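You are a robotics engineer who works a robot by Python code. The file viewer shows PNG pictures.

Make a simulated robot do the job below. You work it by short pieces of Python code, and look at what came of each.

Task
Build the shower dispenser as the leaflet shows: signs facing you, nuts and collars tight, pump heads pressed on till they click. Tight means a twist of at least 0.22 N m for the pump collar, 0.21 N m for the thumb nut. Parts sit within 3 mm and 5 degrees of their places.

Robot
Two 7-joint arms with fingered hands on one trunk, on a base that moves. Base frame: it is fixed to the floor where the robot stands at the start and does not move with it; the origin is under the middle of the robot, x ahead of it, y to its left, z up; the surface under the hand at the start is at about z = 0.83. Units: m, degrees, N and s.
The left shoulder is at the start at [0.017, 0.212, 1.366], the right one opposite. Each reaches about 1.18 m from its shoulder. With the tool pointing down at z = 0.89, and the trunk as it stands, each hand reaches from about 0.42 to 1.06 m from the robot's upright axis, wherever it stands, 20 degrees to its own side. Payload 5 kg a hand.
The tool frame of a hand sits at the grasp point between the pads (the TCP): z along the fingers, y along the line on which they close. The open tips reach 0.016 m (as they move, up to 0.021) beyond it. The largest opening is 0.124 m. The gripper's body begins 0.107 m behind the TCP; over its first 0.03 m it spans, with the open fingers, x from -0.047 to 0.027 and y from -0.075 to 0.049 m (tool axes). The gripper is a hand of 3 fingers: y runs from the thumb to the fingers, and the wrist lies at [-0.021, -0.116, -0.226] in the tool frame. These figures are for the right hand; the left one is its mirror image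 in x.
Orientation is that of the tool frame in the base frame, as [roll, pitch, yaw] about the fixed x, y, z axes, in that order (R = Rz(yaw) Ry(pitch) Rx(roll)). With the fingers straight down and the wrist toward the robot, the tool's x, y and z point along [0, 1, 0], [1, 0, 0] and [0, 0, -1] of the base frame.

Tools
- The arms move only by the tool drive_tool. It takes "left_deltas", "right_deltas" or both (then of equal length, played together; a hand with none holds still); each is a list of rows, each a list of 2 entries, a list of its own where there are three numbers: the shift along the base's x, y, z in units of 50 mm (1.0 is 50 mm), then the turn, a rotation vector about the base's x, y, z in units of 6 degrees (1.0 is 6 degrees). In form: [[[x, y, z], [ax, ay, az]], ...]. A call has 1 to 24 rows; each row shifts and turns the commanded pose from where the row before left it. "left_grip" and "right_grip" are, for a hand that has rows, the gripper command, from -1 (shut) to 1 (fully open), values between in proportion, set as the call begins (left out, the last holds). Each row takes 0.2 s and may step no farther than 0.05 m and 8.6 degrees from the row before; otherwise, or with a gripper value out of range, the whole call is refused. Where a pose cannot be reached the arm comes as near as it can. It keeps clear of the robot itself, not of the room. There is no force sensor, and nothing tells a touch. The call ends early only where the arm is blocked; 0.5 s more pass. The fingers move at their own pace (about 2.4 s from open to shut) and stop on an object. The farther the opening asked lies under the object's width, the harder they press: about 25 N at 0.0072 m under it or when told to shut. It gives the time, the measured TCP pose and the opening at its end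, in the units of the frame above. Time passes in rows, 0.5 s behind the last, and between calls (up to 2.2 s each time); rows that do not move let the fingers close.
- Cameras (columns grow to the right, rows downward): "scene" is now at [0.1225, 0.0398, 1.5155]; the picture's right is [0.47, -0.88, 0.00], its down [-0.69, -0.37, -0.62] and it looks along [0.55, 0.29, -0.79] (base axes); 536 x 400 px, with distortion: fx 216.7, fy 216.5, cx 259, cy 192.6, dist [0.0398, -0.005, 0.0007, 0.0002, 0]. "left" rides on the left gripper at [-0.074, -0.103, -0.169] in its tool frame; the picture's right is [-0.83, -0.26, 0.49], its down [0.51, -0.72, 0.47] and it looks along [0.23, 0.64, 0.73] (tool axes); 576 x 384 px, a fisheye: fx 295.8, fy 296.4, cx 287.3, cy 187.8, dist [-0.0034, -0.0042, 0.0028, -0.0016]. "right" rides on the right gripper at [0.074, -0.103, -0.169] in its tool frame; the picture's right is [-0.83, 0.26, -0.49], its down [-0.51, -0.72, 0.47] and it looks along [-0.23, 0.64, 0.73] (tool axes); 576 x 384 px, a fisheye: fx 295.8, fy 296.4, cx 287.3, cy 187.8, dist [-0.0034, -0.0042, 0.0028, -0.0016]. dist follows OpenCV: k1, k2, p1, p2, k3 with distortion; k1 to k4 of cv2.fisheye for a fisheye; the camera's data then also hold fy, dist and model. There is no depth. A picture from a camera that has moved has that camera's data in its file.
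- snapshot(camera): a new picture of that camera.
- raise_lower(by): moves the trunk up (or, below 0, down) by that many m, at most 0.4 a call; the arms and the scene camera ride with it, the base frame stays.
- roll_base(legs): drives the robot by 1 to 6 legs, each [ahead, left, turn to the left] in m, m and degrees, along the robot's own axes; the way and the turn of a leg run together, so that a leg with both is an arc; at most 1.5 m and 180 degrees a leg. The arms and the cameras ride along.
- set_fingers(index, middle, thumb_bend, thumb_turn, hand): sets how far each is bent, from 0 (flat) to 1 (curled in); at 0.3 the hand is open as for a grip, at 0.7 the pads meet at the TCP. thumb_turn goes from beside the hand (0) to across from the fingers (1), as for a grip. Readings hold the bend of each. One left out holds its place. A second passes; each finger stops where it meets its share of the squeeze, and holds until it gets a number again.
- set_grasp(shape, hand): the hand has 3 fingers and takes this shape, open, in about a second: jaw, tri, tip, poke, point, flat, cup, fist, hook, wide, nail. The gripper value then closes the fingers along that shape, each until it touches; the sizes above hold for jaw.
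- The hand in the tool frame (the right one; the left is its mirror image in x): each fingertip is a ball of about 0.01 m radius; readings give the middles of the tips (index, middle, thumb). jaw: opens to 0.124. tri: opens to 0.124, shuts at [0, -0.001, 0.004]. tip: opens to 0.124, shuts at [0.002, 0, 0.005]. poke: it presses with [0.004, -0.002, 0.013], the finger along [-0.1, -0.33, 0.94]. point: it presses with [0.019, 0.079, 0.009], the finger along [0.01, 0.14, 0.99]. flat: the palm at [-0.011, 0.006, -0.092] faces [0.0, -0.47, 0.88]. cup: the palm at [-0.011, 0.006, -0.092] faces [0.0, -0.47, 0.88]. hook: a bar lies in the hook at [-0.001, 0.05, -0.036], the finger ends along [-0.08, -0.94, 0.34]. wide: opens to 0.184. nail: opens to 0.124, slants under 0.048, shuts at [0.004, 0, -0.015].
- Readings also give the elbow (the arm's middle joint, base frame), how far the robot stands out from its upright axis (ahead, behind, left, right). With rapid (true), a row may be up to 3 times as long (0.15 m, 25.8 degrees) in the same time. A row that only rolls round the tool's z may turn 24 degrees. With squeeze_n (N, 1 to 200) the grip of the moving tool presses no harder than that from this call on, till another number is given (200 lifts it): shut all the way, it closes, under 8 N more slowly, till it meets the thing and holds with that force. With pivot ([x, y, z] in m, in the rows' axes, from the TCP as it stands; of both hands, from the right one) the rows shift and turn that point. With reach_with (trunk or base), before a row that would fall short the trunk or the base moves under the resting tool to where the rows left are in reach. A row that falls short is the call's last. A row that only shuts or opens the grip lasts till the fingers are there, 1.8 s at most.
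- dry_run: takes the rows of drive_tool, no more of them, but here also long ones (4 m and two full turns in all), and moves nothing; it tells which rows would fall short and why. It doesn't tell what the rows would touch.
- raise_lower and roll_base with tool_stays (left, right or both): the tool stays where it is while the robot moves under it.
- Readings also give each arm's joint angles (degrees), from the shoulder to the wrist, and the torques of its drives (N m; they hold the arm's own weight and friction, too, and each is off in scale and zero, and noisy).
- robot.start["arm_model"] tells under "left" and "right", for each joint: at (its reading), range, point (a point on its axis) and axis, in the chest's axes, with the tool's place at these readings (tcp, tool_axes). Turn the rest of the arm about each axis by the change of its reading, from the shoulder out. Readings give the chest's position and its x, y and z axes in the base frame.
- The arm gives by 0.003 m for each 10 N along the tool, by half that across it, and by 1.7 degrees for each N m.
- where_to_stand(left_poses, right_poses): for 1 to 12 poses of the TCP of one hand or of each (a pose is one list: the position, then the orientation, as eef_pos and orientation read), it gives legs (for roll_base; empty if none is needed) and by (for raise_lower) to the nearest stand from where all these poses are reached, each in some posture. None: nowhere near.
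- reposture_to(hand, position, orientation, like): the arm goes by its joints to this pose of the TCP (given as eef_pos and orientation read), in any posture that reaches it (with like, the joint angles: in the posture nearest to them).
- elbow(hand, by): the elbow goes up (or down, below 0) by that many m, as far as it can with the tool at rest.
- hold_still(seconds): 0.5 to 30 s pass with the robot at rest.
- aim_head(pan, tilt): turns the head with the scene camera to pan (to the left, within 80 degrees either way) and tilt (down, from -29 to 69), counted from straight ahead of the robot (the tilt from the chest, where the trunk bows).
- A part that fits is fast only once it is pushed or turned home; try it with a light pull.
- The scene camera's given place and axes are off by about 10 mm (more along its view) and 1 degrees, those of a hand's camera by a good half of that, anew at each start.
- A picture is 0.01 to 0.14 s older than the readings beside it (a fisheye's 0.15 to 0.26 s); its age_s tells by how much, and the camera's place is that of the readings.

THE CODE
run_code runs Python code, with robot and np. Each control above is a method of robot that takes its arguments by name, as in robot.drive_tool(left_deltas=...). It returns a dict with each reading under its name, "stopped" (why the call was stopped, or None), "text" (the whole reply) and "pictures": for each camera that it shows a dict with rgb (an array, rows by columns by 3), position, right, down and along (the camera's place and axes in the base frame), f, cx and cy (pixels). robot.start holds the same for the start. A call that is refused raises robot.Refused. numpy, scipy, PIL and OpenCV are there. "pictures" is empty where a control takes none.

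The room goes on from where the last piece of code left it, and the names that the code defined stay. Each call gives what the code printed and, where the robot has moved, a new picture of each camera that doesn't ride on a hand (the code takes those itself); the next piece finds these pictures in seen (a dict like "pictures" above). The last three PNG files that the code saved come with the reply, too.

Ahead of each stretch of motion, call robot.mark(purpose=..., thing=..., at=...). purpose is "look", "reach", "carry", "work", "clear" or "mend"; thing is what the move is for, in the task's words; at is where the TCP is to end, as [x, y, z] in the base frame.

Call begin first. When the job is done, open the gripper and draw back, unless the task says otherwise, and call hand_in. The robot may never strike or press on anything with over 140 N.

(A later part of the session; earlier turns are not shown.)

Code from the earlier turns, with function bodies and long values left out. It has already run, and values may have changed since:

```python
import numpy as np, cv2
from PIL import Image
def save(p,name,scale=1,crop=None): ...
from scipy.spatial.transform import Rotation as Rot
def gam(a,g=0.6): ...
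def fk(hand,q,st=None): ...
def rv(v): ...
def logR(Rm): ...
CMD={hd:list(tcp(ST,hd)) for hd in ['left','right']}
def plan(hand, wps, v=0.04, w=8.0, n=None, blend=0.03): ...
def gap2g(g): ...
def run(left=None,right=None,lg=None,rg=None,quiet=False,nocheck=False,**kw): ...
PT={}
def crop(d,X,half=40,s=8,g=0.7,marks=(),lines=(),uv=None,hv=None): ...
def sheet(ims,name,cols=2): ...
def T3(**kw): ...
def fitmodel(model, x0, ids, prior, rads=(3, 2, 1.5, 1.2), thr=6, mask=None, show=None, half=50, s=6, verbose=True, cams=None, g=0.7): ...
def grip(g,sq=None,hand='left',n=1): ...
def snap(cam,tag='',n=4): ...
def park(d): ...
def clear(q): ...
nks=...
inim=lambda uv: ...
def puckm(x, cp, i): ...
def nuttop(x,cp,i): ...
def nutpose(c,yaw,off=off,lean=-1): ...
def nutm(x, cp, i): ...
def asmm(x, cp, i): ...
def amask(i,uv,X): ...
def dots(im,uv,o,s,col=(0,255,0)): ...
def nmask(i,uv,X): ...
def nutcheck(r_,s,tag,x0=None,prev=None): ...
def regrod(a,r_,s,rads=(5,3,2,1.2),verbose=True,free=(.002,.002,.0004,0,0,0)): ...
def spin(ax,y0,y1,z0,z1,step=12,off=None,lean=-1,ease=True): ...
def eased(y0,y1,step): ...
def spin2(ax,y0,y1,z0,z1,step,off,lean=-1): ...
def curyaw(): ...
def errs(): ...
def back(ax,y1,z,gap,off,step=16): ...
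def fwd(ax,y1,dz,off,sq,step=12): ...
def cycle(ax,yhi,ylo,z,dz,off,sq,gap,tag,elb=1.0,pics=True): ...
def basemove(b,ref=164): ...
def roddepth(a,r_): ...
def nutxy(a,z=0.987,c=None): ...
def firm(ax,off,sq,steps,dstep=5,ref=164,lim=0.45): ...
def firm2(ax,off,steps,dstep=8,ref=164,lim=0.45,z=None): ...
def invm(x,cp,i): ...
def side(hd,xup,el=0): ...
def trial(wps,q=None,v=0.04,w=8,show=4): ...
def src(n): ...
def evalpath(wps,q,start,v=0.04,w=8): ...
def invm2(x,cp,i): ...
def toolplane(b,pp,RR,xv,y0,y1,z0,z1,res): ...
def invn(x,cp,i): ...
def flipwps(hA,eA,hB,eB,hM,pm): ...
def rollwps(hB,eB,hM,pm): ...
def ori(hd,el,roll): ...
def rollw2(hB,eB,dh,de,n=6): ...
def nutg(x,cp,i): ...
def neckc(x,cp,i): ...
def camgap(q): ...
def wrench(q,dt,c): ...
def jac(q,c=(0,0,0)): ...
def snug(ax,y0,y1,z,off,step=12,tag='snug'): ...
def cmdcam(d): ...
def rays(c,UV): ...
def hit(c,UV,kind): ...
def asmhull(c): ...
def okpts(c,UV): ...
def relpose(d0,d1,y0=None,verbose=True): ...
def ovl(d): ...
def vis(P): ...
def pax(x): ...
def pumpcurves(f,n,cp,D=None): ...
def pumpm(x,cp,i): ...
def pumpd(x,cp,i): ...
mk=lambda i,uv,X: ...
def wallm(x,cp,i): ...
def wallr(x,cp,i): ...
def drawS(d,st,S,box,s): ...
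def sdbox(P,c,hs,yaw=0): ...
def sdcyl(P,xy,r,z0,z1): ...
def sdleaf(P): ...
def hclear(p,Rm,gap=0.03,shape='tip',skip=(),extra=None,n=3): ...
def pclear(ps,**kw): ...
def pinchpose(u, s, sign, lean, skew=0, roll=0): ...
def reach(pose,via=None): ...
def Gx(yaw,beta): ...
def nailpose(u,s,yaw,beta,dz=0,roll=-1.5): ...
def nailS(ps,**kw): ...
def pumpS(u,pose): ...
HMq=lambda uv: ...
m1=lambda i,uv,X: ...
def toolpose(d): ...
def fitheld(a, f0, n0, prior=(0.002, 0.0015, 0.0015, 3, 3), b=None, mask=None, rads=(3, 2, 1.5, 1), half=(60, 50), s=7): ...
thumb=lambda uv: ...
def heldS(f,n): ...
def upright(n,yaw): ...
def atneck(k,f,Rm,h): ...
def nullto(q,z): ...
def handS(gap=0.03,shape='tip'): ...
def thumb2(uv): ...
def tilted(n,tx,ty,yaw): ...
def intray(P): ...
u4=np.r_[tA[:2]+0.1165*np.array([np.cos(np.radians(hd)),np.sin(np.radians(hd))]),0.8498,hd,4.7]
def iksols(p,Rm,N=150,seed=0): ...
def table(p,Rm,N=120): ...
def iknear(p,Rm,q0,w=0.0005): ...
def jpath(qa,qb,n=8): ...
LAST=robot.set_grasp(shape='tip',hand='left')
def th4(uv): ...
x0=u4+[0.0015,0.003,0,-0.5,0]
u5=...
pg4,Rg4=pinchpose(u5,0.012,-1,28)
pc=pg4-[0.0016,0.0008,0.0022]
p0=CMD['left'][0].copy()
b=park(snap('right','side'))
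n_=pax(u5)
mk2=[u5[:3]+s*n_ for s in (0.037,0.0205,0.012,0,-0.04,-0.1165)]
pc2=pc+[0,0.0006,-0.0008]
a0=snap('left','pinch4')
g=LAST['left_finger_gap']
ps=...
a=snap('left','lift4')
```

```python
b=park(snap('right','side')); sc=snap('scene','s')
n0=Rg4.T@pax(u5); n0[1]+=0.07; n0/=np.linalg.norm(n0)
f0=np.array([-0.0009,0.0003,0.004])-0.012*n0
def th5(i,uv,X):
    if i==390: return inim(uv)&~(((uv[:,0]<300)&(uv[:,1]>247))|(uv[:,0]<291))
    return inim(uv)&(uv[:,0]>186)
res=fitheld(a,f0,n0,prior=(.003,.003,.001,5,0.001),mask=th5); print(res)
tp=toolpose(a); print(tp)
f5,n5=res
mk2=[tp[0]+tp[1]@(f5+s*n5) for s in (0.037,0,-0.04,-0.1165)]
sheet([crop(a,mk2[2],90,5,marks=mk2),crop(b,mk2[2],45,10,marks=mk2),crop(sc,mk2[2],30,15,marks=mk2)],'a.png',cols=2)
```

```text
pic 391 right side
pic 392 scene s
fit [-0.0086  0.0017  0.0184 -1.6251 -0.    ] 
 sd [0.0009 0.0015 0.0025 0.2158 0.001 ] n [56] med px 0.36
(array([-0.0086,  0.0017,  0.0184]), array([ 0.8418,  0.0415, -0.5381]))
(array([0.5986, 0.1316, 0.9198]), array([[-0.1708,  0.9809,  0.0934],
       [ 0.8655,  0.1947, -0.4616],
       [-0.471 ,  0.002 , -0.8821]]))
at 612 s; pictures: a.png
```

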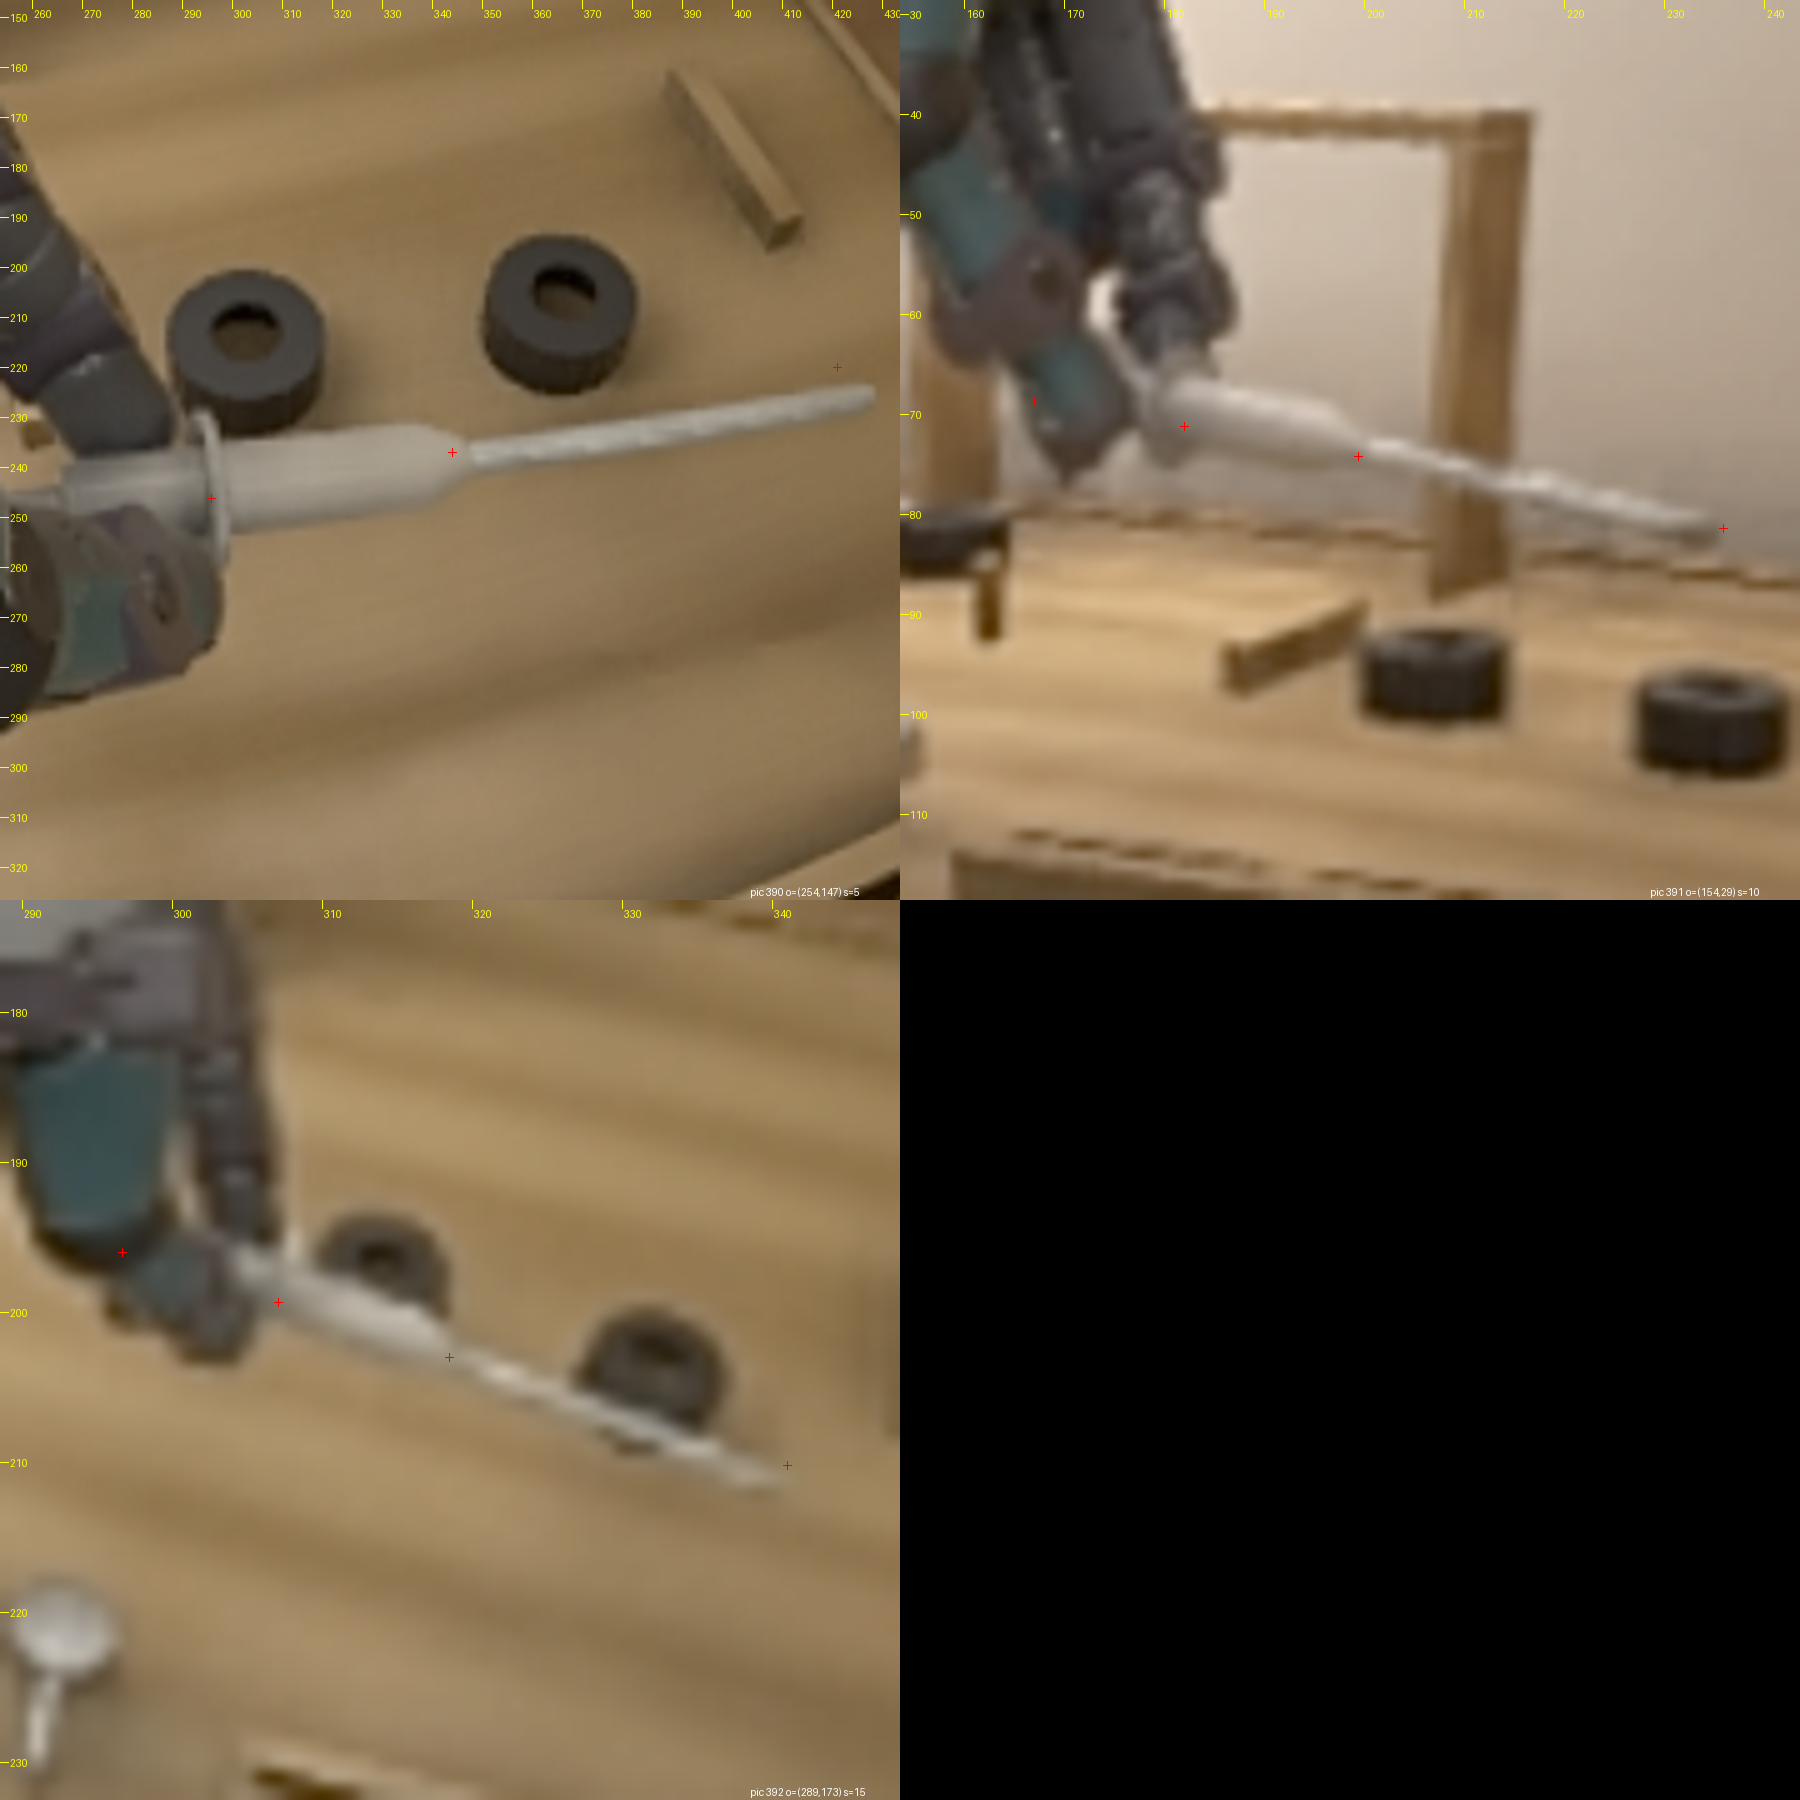

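```python
Xt=np.array(T3(p390=(428,225),p391=(235,81.5),p392=(340.5,211.3)))
Xj=np.array(T3(p390=(348.5,237.5),p391=(200,73),p392=(319,202.3)))
Xf=np.array(T3(p390=(295,244),p391=(180.5,70),p392=(307,197.5)))
tt,tj,tf=[tp[1].T@(X-tp[0]) for X in (Xt,Xj,Xf)]
print(tt,tj,tf,np.linalg.norm(tt-tf))
n0=(tf-tt)/np.linalg.norm(tf-tt); print(n0)
res=fitheld(a,tf,n0,prior=(.001,.001,.0007,2,1),mask=th5,rads=(1.5,1.2,1)); print(res)
```

```text
[ 0.6143 -0.0005  0.9003] [[-2.1, 0.2], [-0.3, -0.5], [0.7, 0.4]]
[0.6085 0.0747 0.9078] [[-1.5, -1.6], [-0.1, -0.3], [0.2, 0.6]]
[0.6044 0.1182 0.9112] [[-2.1, -0.8], [1.1, -0.8], [-0.3, 0.8]]
[-0.1079 -0.0103  0.0796] [-0.0453 -0.0013  0.0378] [-0.0086  0.0031  0.0143] 0.1196420171180974
[ 0.8299  0.1124 -0.5465]
fit [-0.0081  0.0014  0.0141  0.3725  1.8139] 
 sd [0.0003 0.0005 0.0008 0.3142 0.4688] n [72] med px 0.3
(array([-0.0081,  0.0014,  0.0141]), array([ 0.8463,  0.1188, -0.5193]))
at 612 s; pictures: none, as the robot has not moved
```

```python
f5=np.array([-0.0088,0.0012,0.013]); n5=np.array([0.84,0.115,-0.53]); n5/=np.linalg.norm(n5)
def upB(n,hdg):
    R0=side(hdg,True,np.degrees(np.arcsin(-n[2]))); v=R0@n; ax=np.cross(v,[0,0,1]); s=np.linalg.norm(ax)
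    return rv(ax/s*np.degrees(np.arcsin(s)))@R0 if s>1e-9 else R0
qn=np.array(LAST['left_joint angles'])
for hdg in (5,0,-5):
    Rb=upB(n5,hdg); pb,_=atneck(0,f5,Rb,0.13); pe,_=atneck(0,f5,Rb,0.002)
    print(hdg,pe.round(4),hclear(pe,Rb,0.026,'tip'))
    RA_=rv([0,0,-8])@Gx(101,36)
    pA=np.array([0.60,0.20,1.10])
    ev=evalpath([(CMD['left'][0]+[0,0.01,0.05],Rg4),(pA,RA_)],qn,CMD['left']); qa=ev[1][-1]; print(ev[0])
    qb=iknear(pb+[0.0,0,0.04],Rb,np.array([-12,42,45,110,100,-73,-120.]))
    J=jpath(qa,qb,16)
    print(qa.round(),qb.round(),fk('left',qb)[2][3].round(2))
    print(pclear(J,gap=0.01,shape='tip',extra=heldS(f5,n5)), np.min([clear(qa+(qb-qa)*t) for t in np.linspace(0,1,17)],axis=0))
    ev=evalpath([(pb,Rb),(pe,Rb)],qb,[pb+[0,0,0.04],Rb]); print(ev[0],ev[1][-1].round())
for p,Rm in J[::2]: print(p.round(3),(p+Rm@(f5-0.117*n5)).round(3))
```

```text
5 [0.4747 0.5914 1.0048] [(0.0072, 'neck0', 0), (0.0088, 'nutL', 5), (0.0211, 'plate', 5)]
{'marg': np.float64(18.0), 'q6': np.float64(61.0), 'elb': (np.float64(1.03), np.float64(1.13)), 'err': np.float64(0.0), 'cl': array([0.09, 0.13, 0.17, 0.15]), 'trav': np.float64(86.0), 'n': 6}
[ 32.  57. -21. 125.  60. -61.  59.] [ -10.   46.   53.  113.  107.  -75. -108.] [-0.07  0.58  1.07]
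[(-0.0004, 'pumpM', 21, 13), (0.0043, 'pumpR', 21, 11), (0.0287, 'neck2', 21, 11), (0.0311, 'nutR', 21, 10)] [0.1452 0.1141 0.1184 0.2324]
{'marg': np.float64(31.0), 'q6': np.float64(73.0), 'elb': (np.float64(1.01), np.float64(1.06)), 'err': np.float64(0.0), 'cl': array([0.17, 0.24, 0.12, 0.2 ]), 'trav': np.float64(46.0), 'n': 6} [ -11.   36.   44.  106.  103.  -73. -125.]
0 [0.4749 0.592  1.0048] [(0.0072, 'neck0', 0), (0.0083, 'nutL', 5), (0.0211, 'plate', 5)]
{'marg': np.float64(18.0), 'q6': np.float64(61.0), 'elb': (np.float64(1.03), np.float64(1.13)), 'err': np.float64(0.0), 'cl': array([0.09, 0.13, 0.17, 0.15]), 'trav': np.float64(86.0), 'n': 6}
[ 32.  57. -21. 125.  60. -61.  59.] [  -9.   48.   52.  110.  111.  -79. -112.] [-0.06  0.58  1.07]
[(-0.006, 'pumpR', 21, 11), (-0.0047, 'pumpM', 21, 13), (0.0256, 'neck2', 21, 11), (0.0279, 'nutR', 21, 10)] [0.1452 0.1102 0.1037 0.2331]
{'marg': np.float64(34.0), 'q6': np.float64(77.0), 'elb': (np.float64(1.02), np.float64(1.07)), 'err': np.float64(0.0), 'cl': array([0.17, 0.23, 0.1 , 0.2 ]), 'trav': np.float64(46.0), 'n': 6} [ -10.   38.   43.  103.  107.  -77. -129.]
-5 [0.4752 0.5925 1.0048] [(0.0072, 'neck0', 0), (0.0081, 'nutL', 5), (0.0211, 'plate', 5)]
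{'marg': np.float64(18.0), 'q6': np.float64(61.0), 'elb': (np.float64(1.03), np.float64(1.13)), 'err': np.float64(0.0), 'cl': array([0.09, 0.13, 0.17, 0.15]), 'trav': np.float64(86.0), 'n': 6}
[ 32.  57. -21. 125.  60. -61.  59.] [  -8.   49.   50.  107.  115.  -83. -116.] [-0.05  0.59  1.08]
[(0.0011, 'pumpM', 21, 13), (0.0021, 'pumpR', 21, 11), (0.0228, 'neck2', 21, 11), (0.0277, 'nutR', 21, 10)] [0.1449 0.1055 0.0902 0.2338]
{'marg': np.float64(33.0), 'q6': np.float64(81.0), 'elb': (np.float64(1.03), np.float64(1.08)), 'err': np.float64(0.0), 'cl': array([0.16, 0.22, 0.09, 0.19]), 'trav': np.float64(45.0), 'n': 6} [  -9.   40.   42.  100.  109.  -81. -132.]
[0.598 0.221 1.098] [0.58  0.091 1.091]
[0.589 0.267 1.096] [0.55  0.144 1.07 ]
[0.578 0.315 1.096] [0.521 0.206 1.052]
[0.566 0.366 1.099] [0.497 0.274 1.035]
[0.551 0.418 1.104] [0.481 0.345 1.021]
[0.535 0.469 1.115] [0.473 0.418 1.011]
[0.515 0.52  1.132] [0.473 0.488 1.012]
[0.49  0.569 1.157] [0.478 0.557 1.027]
at 612 s; pictures: none, as the robot has not moved
```

```python
Rb=upB(n5,5); pb,_=atneck(0,f5,Rb,0.13); pe,_=atneck(0,f5,Rb,0.002)
pA=np.array([0.60,0.23,1.14]); RA_=rv([0,0,-8])@Gx(101,40)
wA=[(CMD['left'][0]+[0,0.01,0.05],Rg4),(pA,RA_)]
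ev=evalpath(wA,qn,CMD['left']); qa=ev[1][-1]; print(ev[0])
pT=pb+[0.0,0,0.085]
qb=iknear(pT,Rb,np.array([-12,48,50,115,105,-73,-105.]))
J=jpath(qa,qb,24)
print(qa.round(),qb.round(),fk('left',qb)[2][3].round(2))
print(pclear(J,gap=0.01,shape='tip',extra=heldS(f5,n5)), np.min([clear(qa+(qb-qa)*t) for t in np.linspace(0,1,17)],axis=0))
ev=evalpath([(pb,Rb),(pe,Rb)],qb,[pT,Rb]); print(ev[0],ev[1][-1].round())
eul=Rot.from_matrix(Rb).as_euler('xyz',degrees=True); print(eul)
print(min(fk('left',qa+(qb-qa)*t)[2][3][0] for t in np.linspace(0,1,17)))
```

```text
{'marg': np.float64(18.0), 'q6': np.float64(58.0), 'elb': (np.float64(1.03), np.float64(1.16)), 'err': np.float64(0.0), 'cl': array([0.09, 0.11, 0.14, 0.15]), 'trav': np.float64(111.0), 'n': 8}
[ 31.  61. -16. 124.  69. -58.  57.] [ -10.   50.   55.  114.  109.  -75. -104.] [-0.06  0.6   1.09]
[(0.0357, 'pumpR', 21, 17), (0.0403, 'pumpM', 21, 20), (0.076, 'neck2', 21, 17), (0.0785, 'neck1', 21, 19)] [0.1717 0.1032 0.1184 0.2602]
{'marg': np.float64(30.0), 'q6': np.float64(72.0), 'elb': (np.float64(1.01), np.float64(1.08)), 'err': np.float64(0.0), 'cl': array([0.17, 0.24, 0.12, 0.2 ]), 'trav': np.float64(59.0), 'n': 7} [ -12.   36.   44.  106.  104.  -72. -125.]
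[167.7577 -57.1523  15.3448]
-0.0631590469712489
at 612 s; pictures: none, as the robot has not moved
```

```python
robot.mark(purpose='carry',thing='pump',at=pe.round(4).tolist())
r=run(left=plan('left',wA,v=0.04,w=6))
qa=np.array(LAST['left_joint angles']); print(qa)
J=jpath(qa,qb,24); c=pclear(J,gap=0.01,shape='tip',extra=heldS(f5,n5)); print(c)
if c[0][0]>0.025:
    try:
        LAST=robot.reposture_to(hand='left',position=pT.tolist(),orientation=eul.tolist(),like=qb.round(1).tolist())
        CMD['left']=[pT.copy(),Rb.copy()]
        print(LAST['text'][:900])
    except robot.Refused as ex: print('refused',ex)
a=snap('left','over teal high'); b=park(snap('right','side')); sc=snap('scene','s')
save(a,'a.png',2)
```

```text
left t 614.1 pos [0.6013 0.2324 1.1409] err mm [1.3 2.4 0.9] ori [179.8, 40.0, 92.5] err [ 0.01 -0.15 -0.37] gap 0.0097 elbow [0.1291, 0.6252, 1.1583]
[ 30.5  61.4 -15.5 123.9  69.3 -57.8  56.2]
[(0.0356, 'pumpR', 21, 17), (0.0403, 'pumpM', 21, 20), (0.0759, 'neck2', 21, 17), (0.0784, 'neck1', 21, 19)]
clock: 620.1
left_eef_pos: [0.4742, 0.5916, 1.2182]
left_orientation: [167.6, -57.2, 15.4]
left_finger_gap: 0.0107
left_shape: tip
left_bend: [0.66, 1.0, 0.67, 1.0]
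left_fingertips: [[-0.0024, 0.0157, 0.0053], [0.0135, -0.0022, -0.0703], [-0.0006, -0.0159, 0.0035]]
left_joint angles: [-45.6, 61.0, 68.6, 114.0, 129.7, -54.0, -117.3]
left_joint torques: [2.28, 19.63, 17.36, 2.14, 1.25, 0.84, 0.27]
left_elbow: [-0.1419, 0.6451, 1.2421]
right_eef_pos: [0.3187, -0.2385, 0.8506]
right_orientation: [158.2, -26.1, 109.9]
right_finger_gap: 0.0287
right_shape: jaw
right_bend: [0.61, 0.6, 0.61, 1.0]
right_fingertips: [[0.0082, 0.0245, 0.0053], [-0.0149, 0.0241, 0.0055], [0.0002, -0.026, 0.0035]]
right_joint angles: [-14.2, 83.1, -40.4, 132.0, -70.6, -26.5, 147.4]
right_joint torques: [4.39, 20.48, 5.6, 14.46, -0.87, -0.77, 0.16]
right_elbow: [0.0085, -0.6841, 1.2804]
trunk travel left (down, up): [
pic 393 left over teal high
pic 394 right side
pic 395 scene s
at 620 s; pictures: scene, a.png
```

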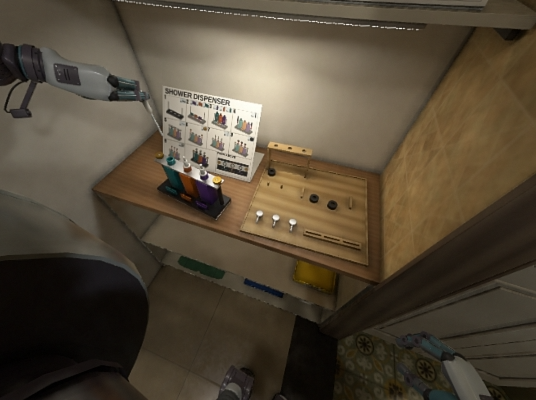

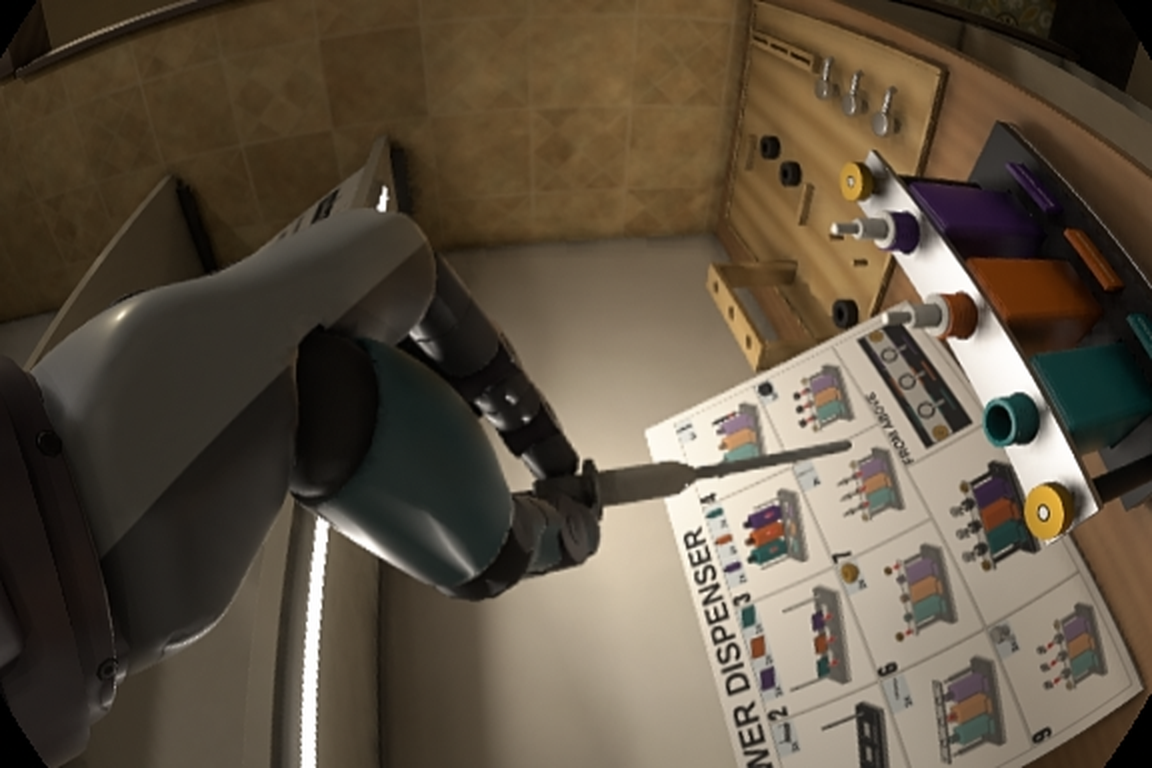

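```python
pb,_=atneck(0,f5,Rb,0.135)
ev=evalpath([(pb,Rb),(pe,Rb)],LAST['left_joint angles'],CMD['left']); print(ev[0],ev[1][-1].round())
p0=CMD['left'][0].copy()
ps=[(p0+(pb-p0)*t,Rb) for t in (0.2,0.48,0.74,0.92,1.0,1.0)]
r=run(left=ps)
print(LAST['left_joint angles'])
a=snap('left','hover teal'); b=park(snap('right','side')); sc=snap('scene','s')
X=np.r_[nks[0][:2],0.9875]; mk2=[X,X+[0,0,0.018]]
sheet([crop(a,X+[0,0,0.02],45,10,marks=mk2),crop(b,X+[0,0,0.02],22,20,marks=mk2),crop(sc,X+[0,0,0.02],22,20,marks=mk2)],'a.png',cols=2)
```

```text
{'marg': np.float64(20.0), 'q6': np.float64(47.0), 'elb': (np.float64(1.18), np.float64(1.24)), 'err': np.float64(0.0), 'cl': array([0.17, 0.24, 0.08, 0.2 ]), 'trav': np.float64(75.0), 'n': 7} [ -38.   56.   41.  107.  132.  -47. -141.]
left t 621.7 pos [0.475  0.5917 1.137 ] err mm [ 0.3  0.3 -0.8] ori [167.6, -57.2, 15.5] err [-0.07 -0.07  0.02] gap 0.0097 elbow [-0.1505, 0.6382, 1.2209]
[-43.8, 58.9, 58.5, 112.5, 130.0, -50.4, -125.9]
pic 396 left hover teal
pic 397 right side
pic 398 scene s
at 622 s; pictures: scene, a.png
```

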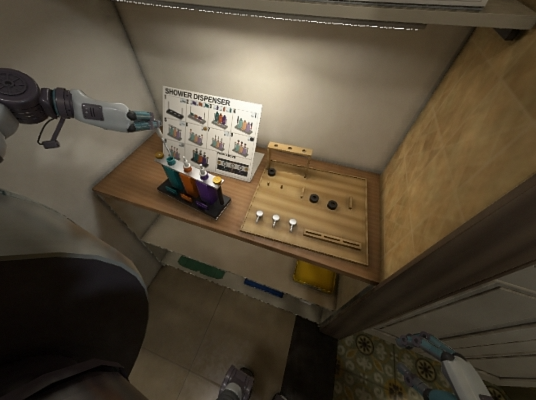

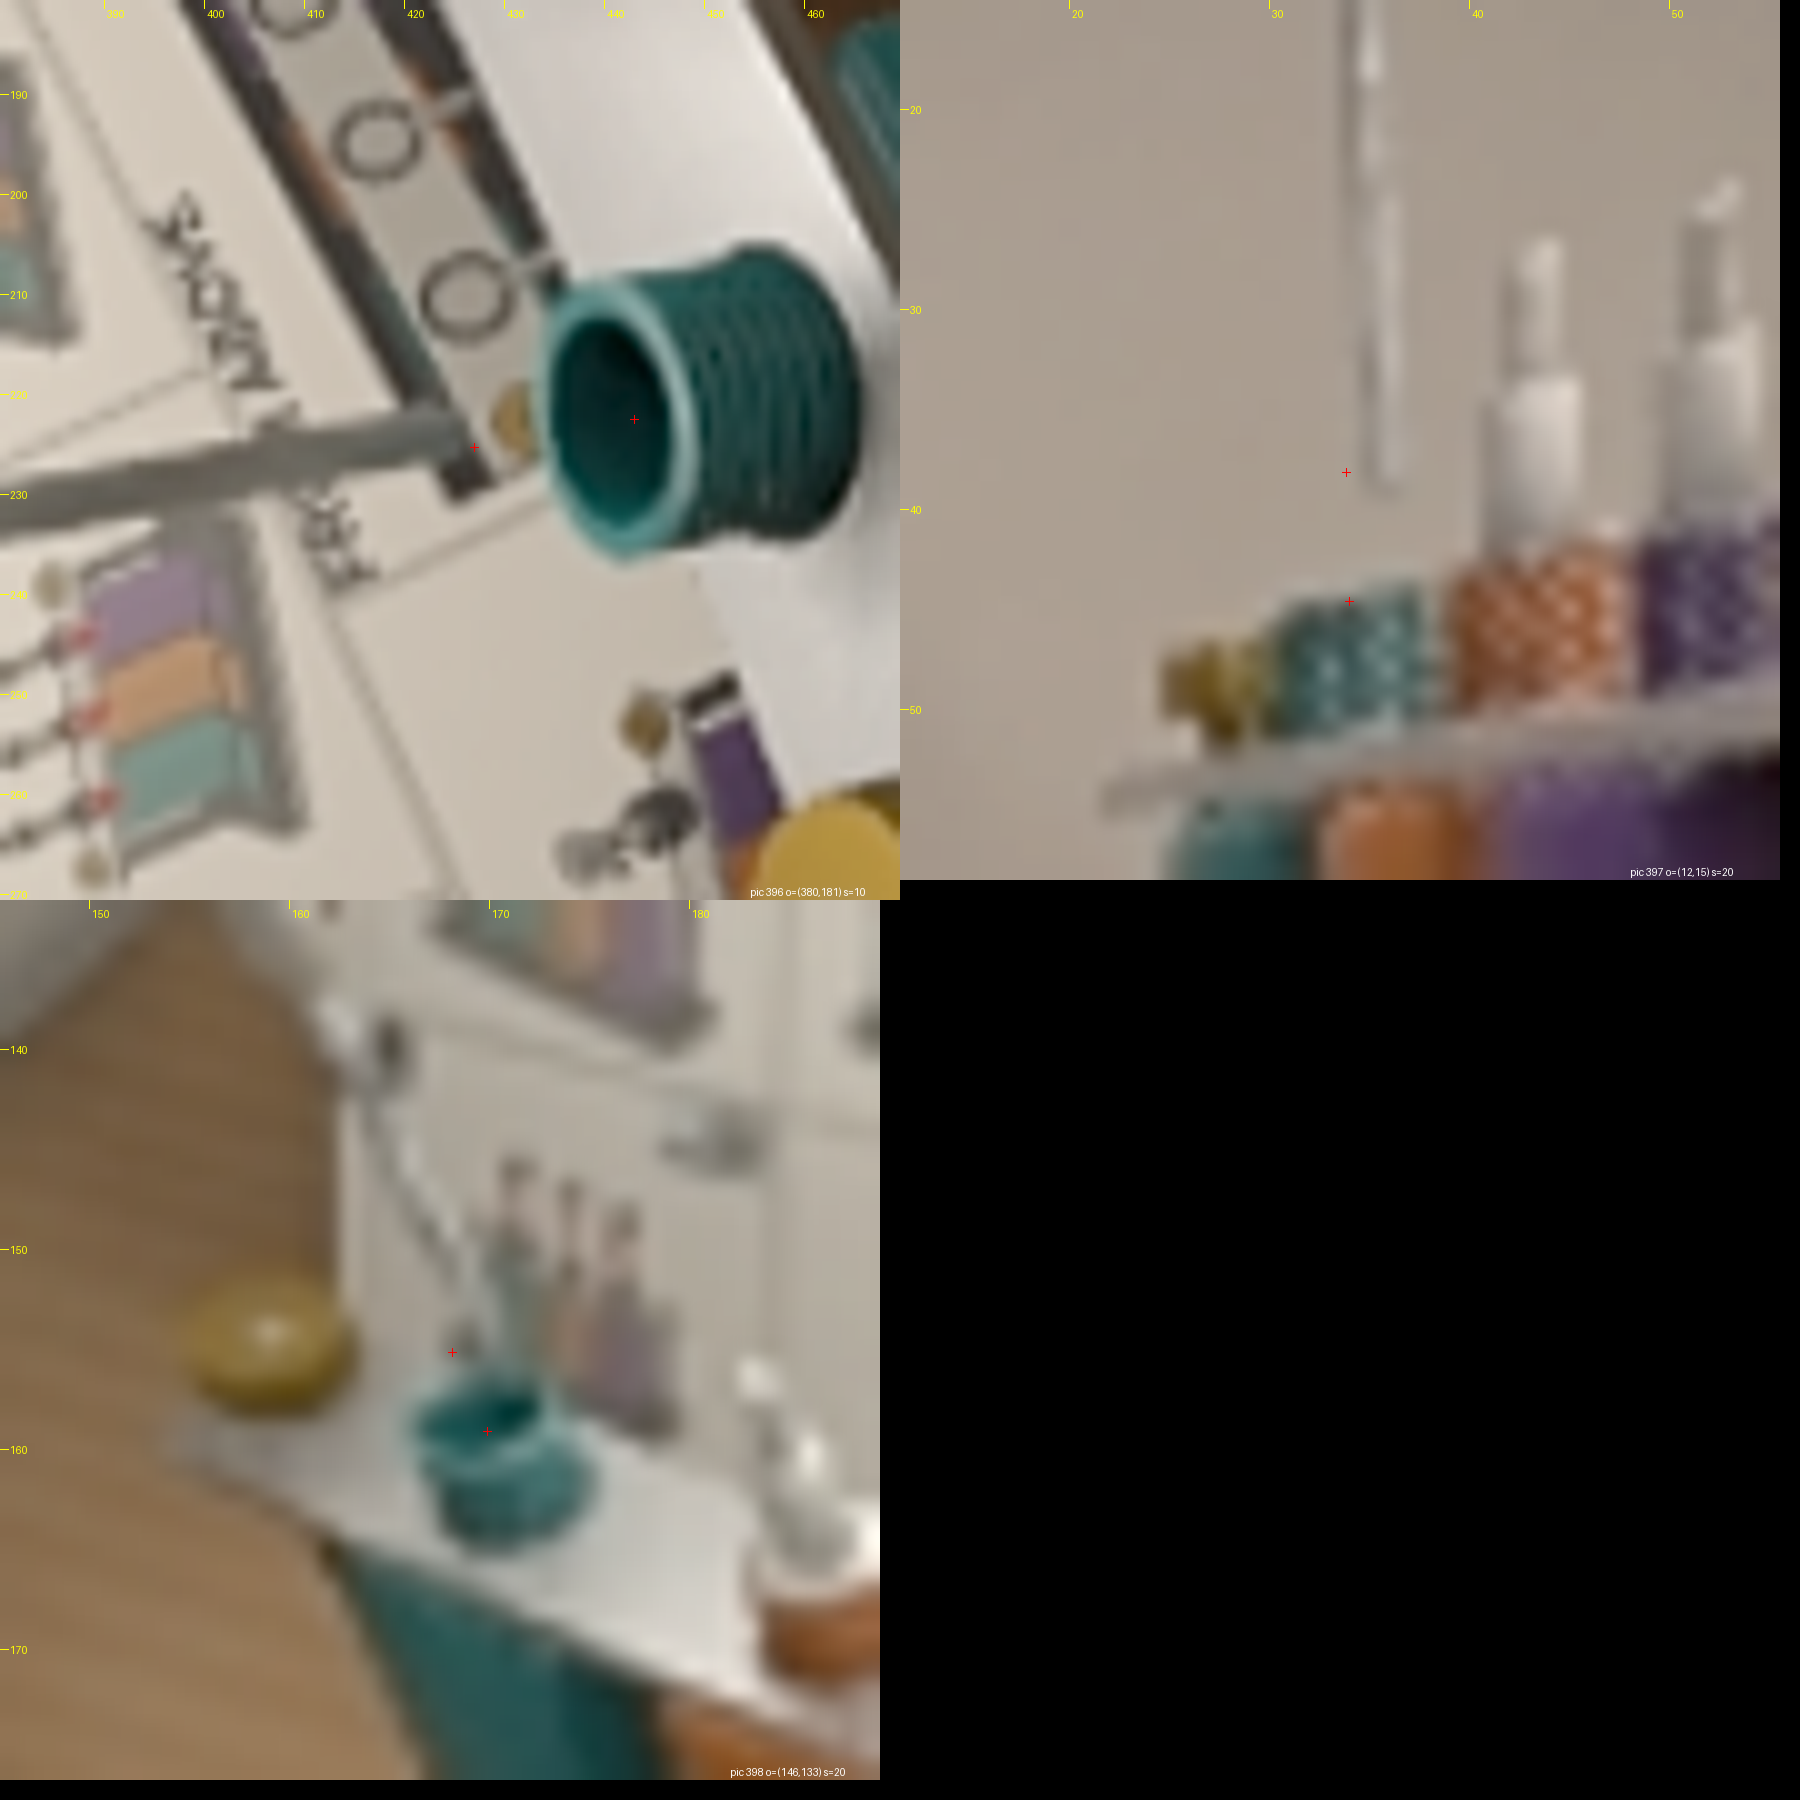

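```python
X=np.r_[nks[0][:2],0.9875]; mk2=[X+[0,0,h] for h in (0,0.018,0.06,0.093,0.135)]
sheet([crop(b,X+[0,0,0.06],26,17,marks=mk2),crop(a,X+[0,0,0.08],88,5,marks=mk2)],'a.png',cols=2)
print(T3(p396=(425.5,223.2),p397=(35.7,39.2)))
print(T3(p396=(441.2,222.2),p397=(34.2,44.6),p398=(169.7,158.5)))
```

```text
[0.4859 0.5846 1.0021] [[0.7, -0.2], [0.1, -0.2]]
[0.4859 0.5846 1.0021]
[0.4818 0.5891 0.9885] [[0.6, 0.7], [-0.0, -0.4], [0.2, 0.3]]
[0.4818 0.5891 0.9885]
at 622 s; pictures: a.png
```

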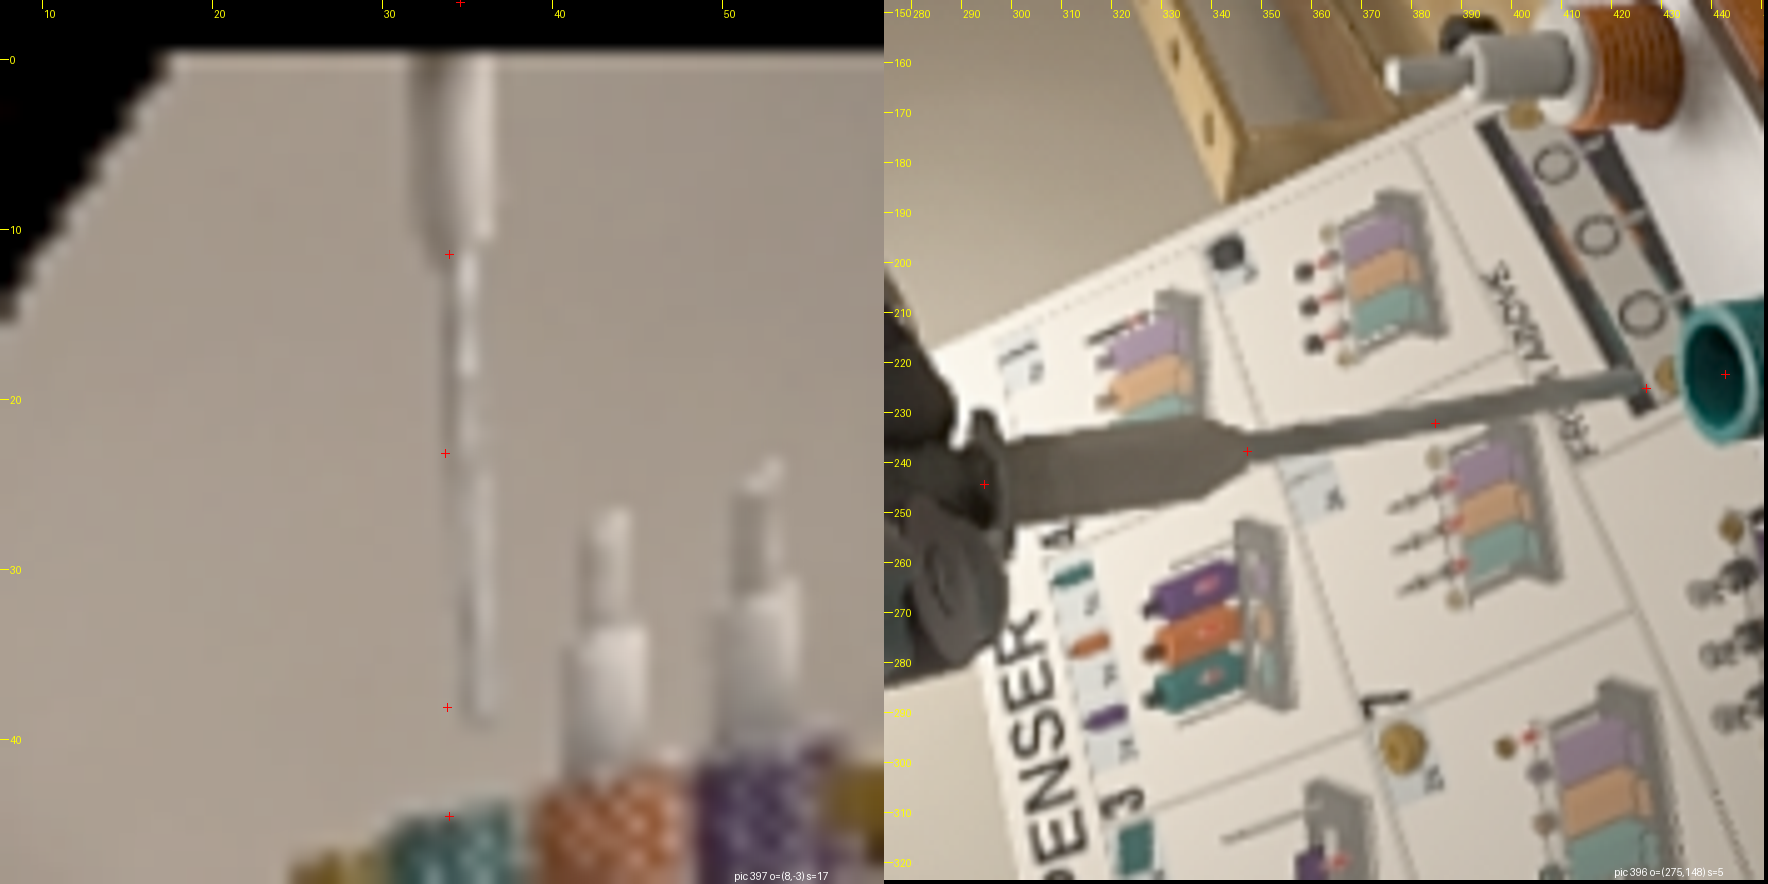

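```python
Xj=np.array(T3(p396=(347.3,237),p397=(34.4,11.8))); Xt=np.array([0.4859,0.5846,1.0021]); Xn=np.array([0.4818,0.5891,0.9885])
nw=(Xj-Xt)/np.linalg.norm(Xj-Xt); Xf=Xj+0.042*nw; print(nw,Xf)
ax=np.cross(nw,[0,0,1]); dR=rv(ax/np.linalg.norm(ax)*np.degrees(np.arcsin(np.linalg.norm(ax)))*0.9)
p0,R0=CMD['left']; R1=dR@R0
# rotate about the flange, then shift flange onto the neck axis
p1=Xf+dR@(p0-Xf)+np.r_[Xn[:2]-Xf[:2],0]
print(logR(dR),p1-p0)
hnow=Xf[2]-Xn[2]; print(hnow)
robot.mark(purpose='carry',thing='pump',at=(p1-[0,0,hnow]).round(4).tolist())
ds=[0.004,0.012,0.024,0.040,0.058,0.074,0.087,0.098,0.108,0.117,0.123,0.123]
ps=[(p1-[0,0,d],R1) for d in ds]
r=run(left=ps)
print(LAST['left_joint angles'])
a=snap('left','in teal'); b=park(snap('right','side')); sc=snap('scene','s')
X=np.r_[nks[0][:2],0.9875]; mk2=[X]
sheet([crop(a,X+[0,0,0.01],45,10,marks=mk2),crop(b,X+[0,0,0.02],22,20,marks=mk2),crop(sc,X+[0,0,0.02],22,20,marks=mk2)],'a.png',cols=2)
```

```text
[0.4823 0.5879 1.0796] [[0.4, -0.0], [0.0, -0.1]]
[-0.0468  0.0426  0.998 ] [0.4803 0.5897 1.1215]
[2.1964 2.4139 0.    ] [ 0.0022 -0.0012  0.0003]
0.13304811803427008
left t 624.2 pos [0.4773 0.5888 1.0149] err mm [ 0.4 -1.4 -0.2] ori [172.5, -55.5, 11.4] err [-0.02 -0.2  -0.  ] gap 0.0097 elbow [-0.1432, 0.6358, 1.2046]
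[-41.0, 59.0, 43.6, 108.0, 129.7, -45.1, -136.9]
pic 399 left in teal
pic 400 right side
pic 401 scene s
at 624 s; pictures: scene, a.png
```

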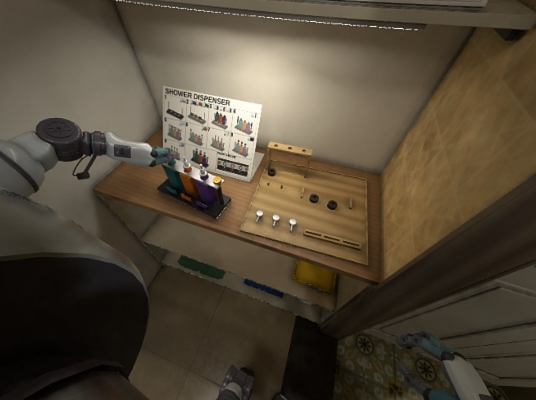

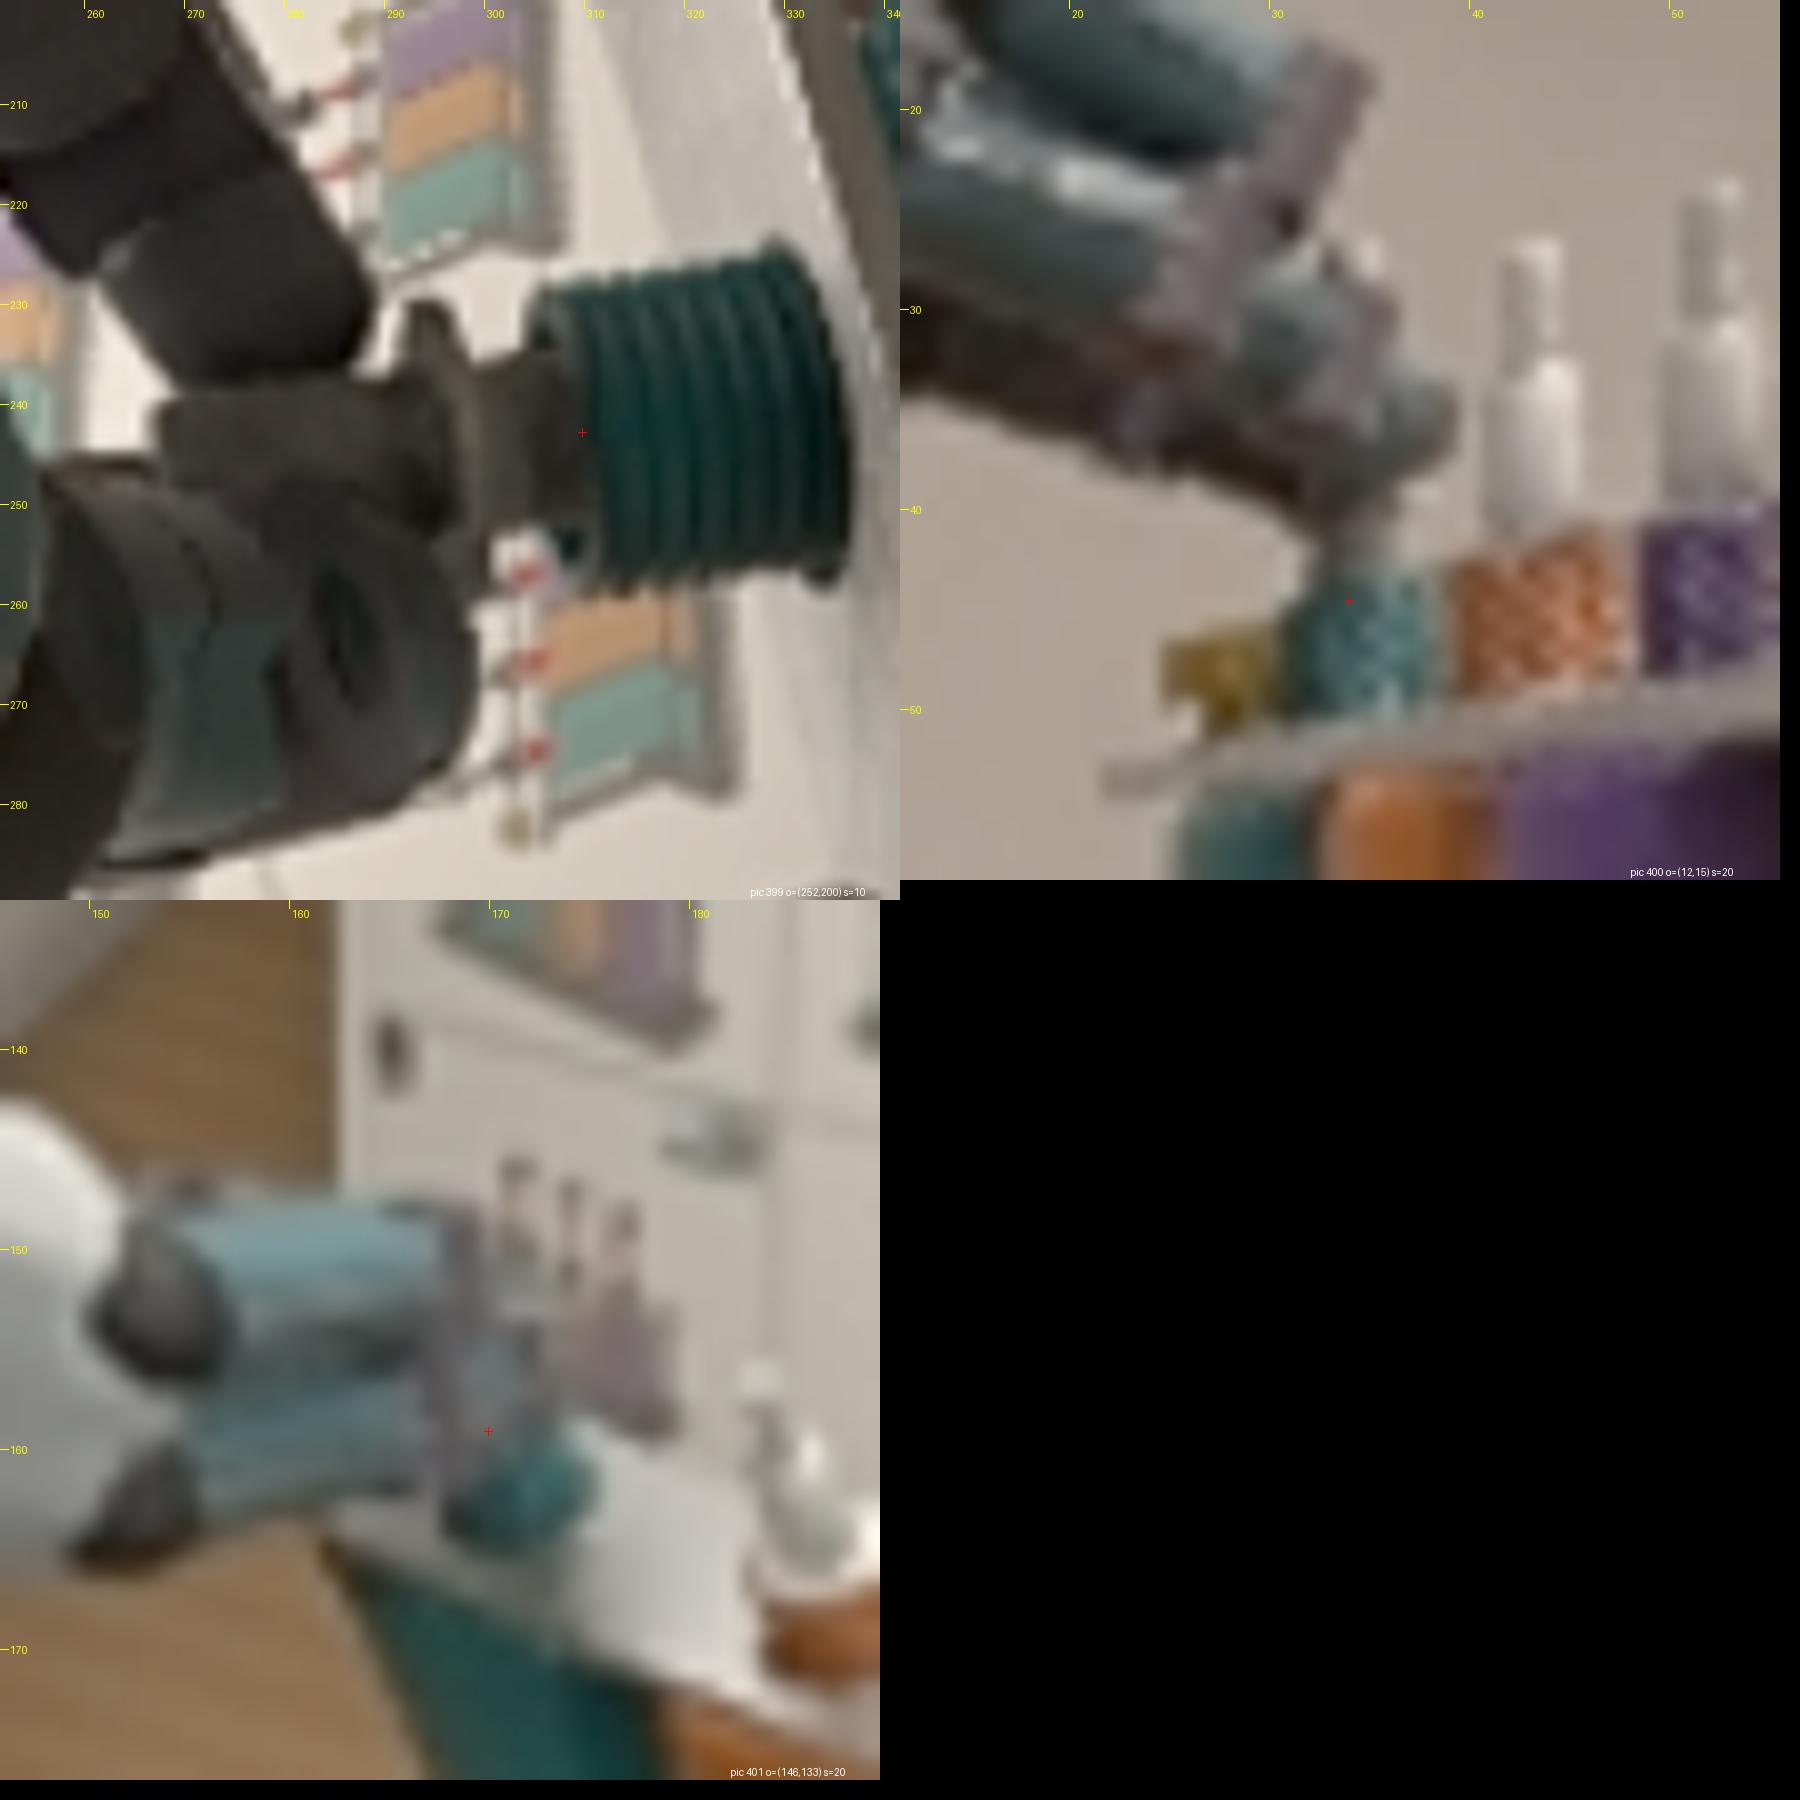

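```python
p0,R1=CMD['left']; p0=p0.copy()
r=run(left=[(p0-[0,0,0.005],R1),(p0-[0,0,0.008],R1)])
robot.mark(purpose='clear',thing='pump',at=(p0+[0,0,0.06]).round(4).tolist())
grip(0.026,n=2)
a=snap('left','teal released')
sheet([crop(a,X+[0,0,0.01],45,10,marks=mk2)],'a.png',cols=1)
print(LAST['left_joint angles'])
```

```text
left t 624.8 pos [0.4764 0.5901 1.0077] err mm [-0.5 -0.1  0.6] ori [172.5, -55.5, 11.5] err [-0.02 -0.2   0.1 ] gap 0.0097 elbow [-0.1422, 0.6331, 1.2009]
left t 626.7 pos [0.4764 0.5902 1.0079] err mm [-0.5 -0.   0.8] ori [172.5, -55.5, 11.5] err [-0.02 -0.2   0.1 ] gap 0.025 elbow [-0.1422, 0.6331, 1.2009]
tips [[-0.0015, 0.0229, 0.0055], [0.0132, -0.0037, -0.0568], [-0.0002, -0.0238, 0.0038]] bend [0.6, 0.93, 0.62, 1.0]
pic 402 left teal released
[-40.3, 58.8, 42.4, 107.6, 129.6, -45.0, -137.6]
at 627 s; pictures: scene, a.png
```

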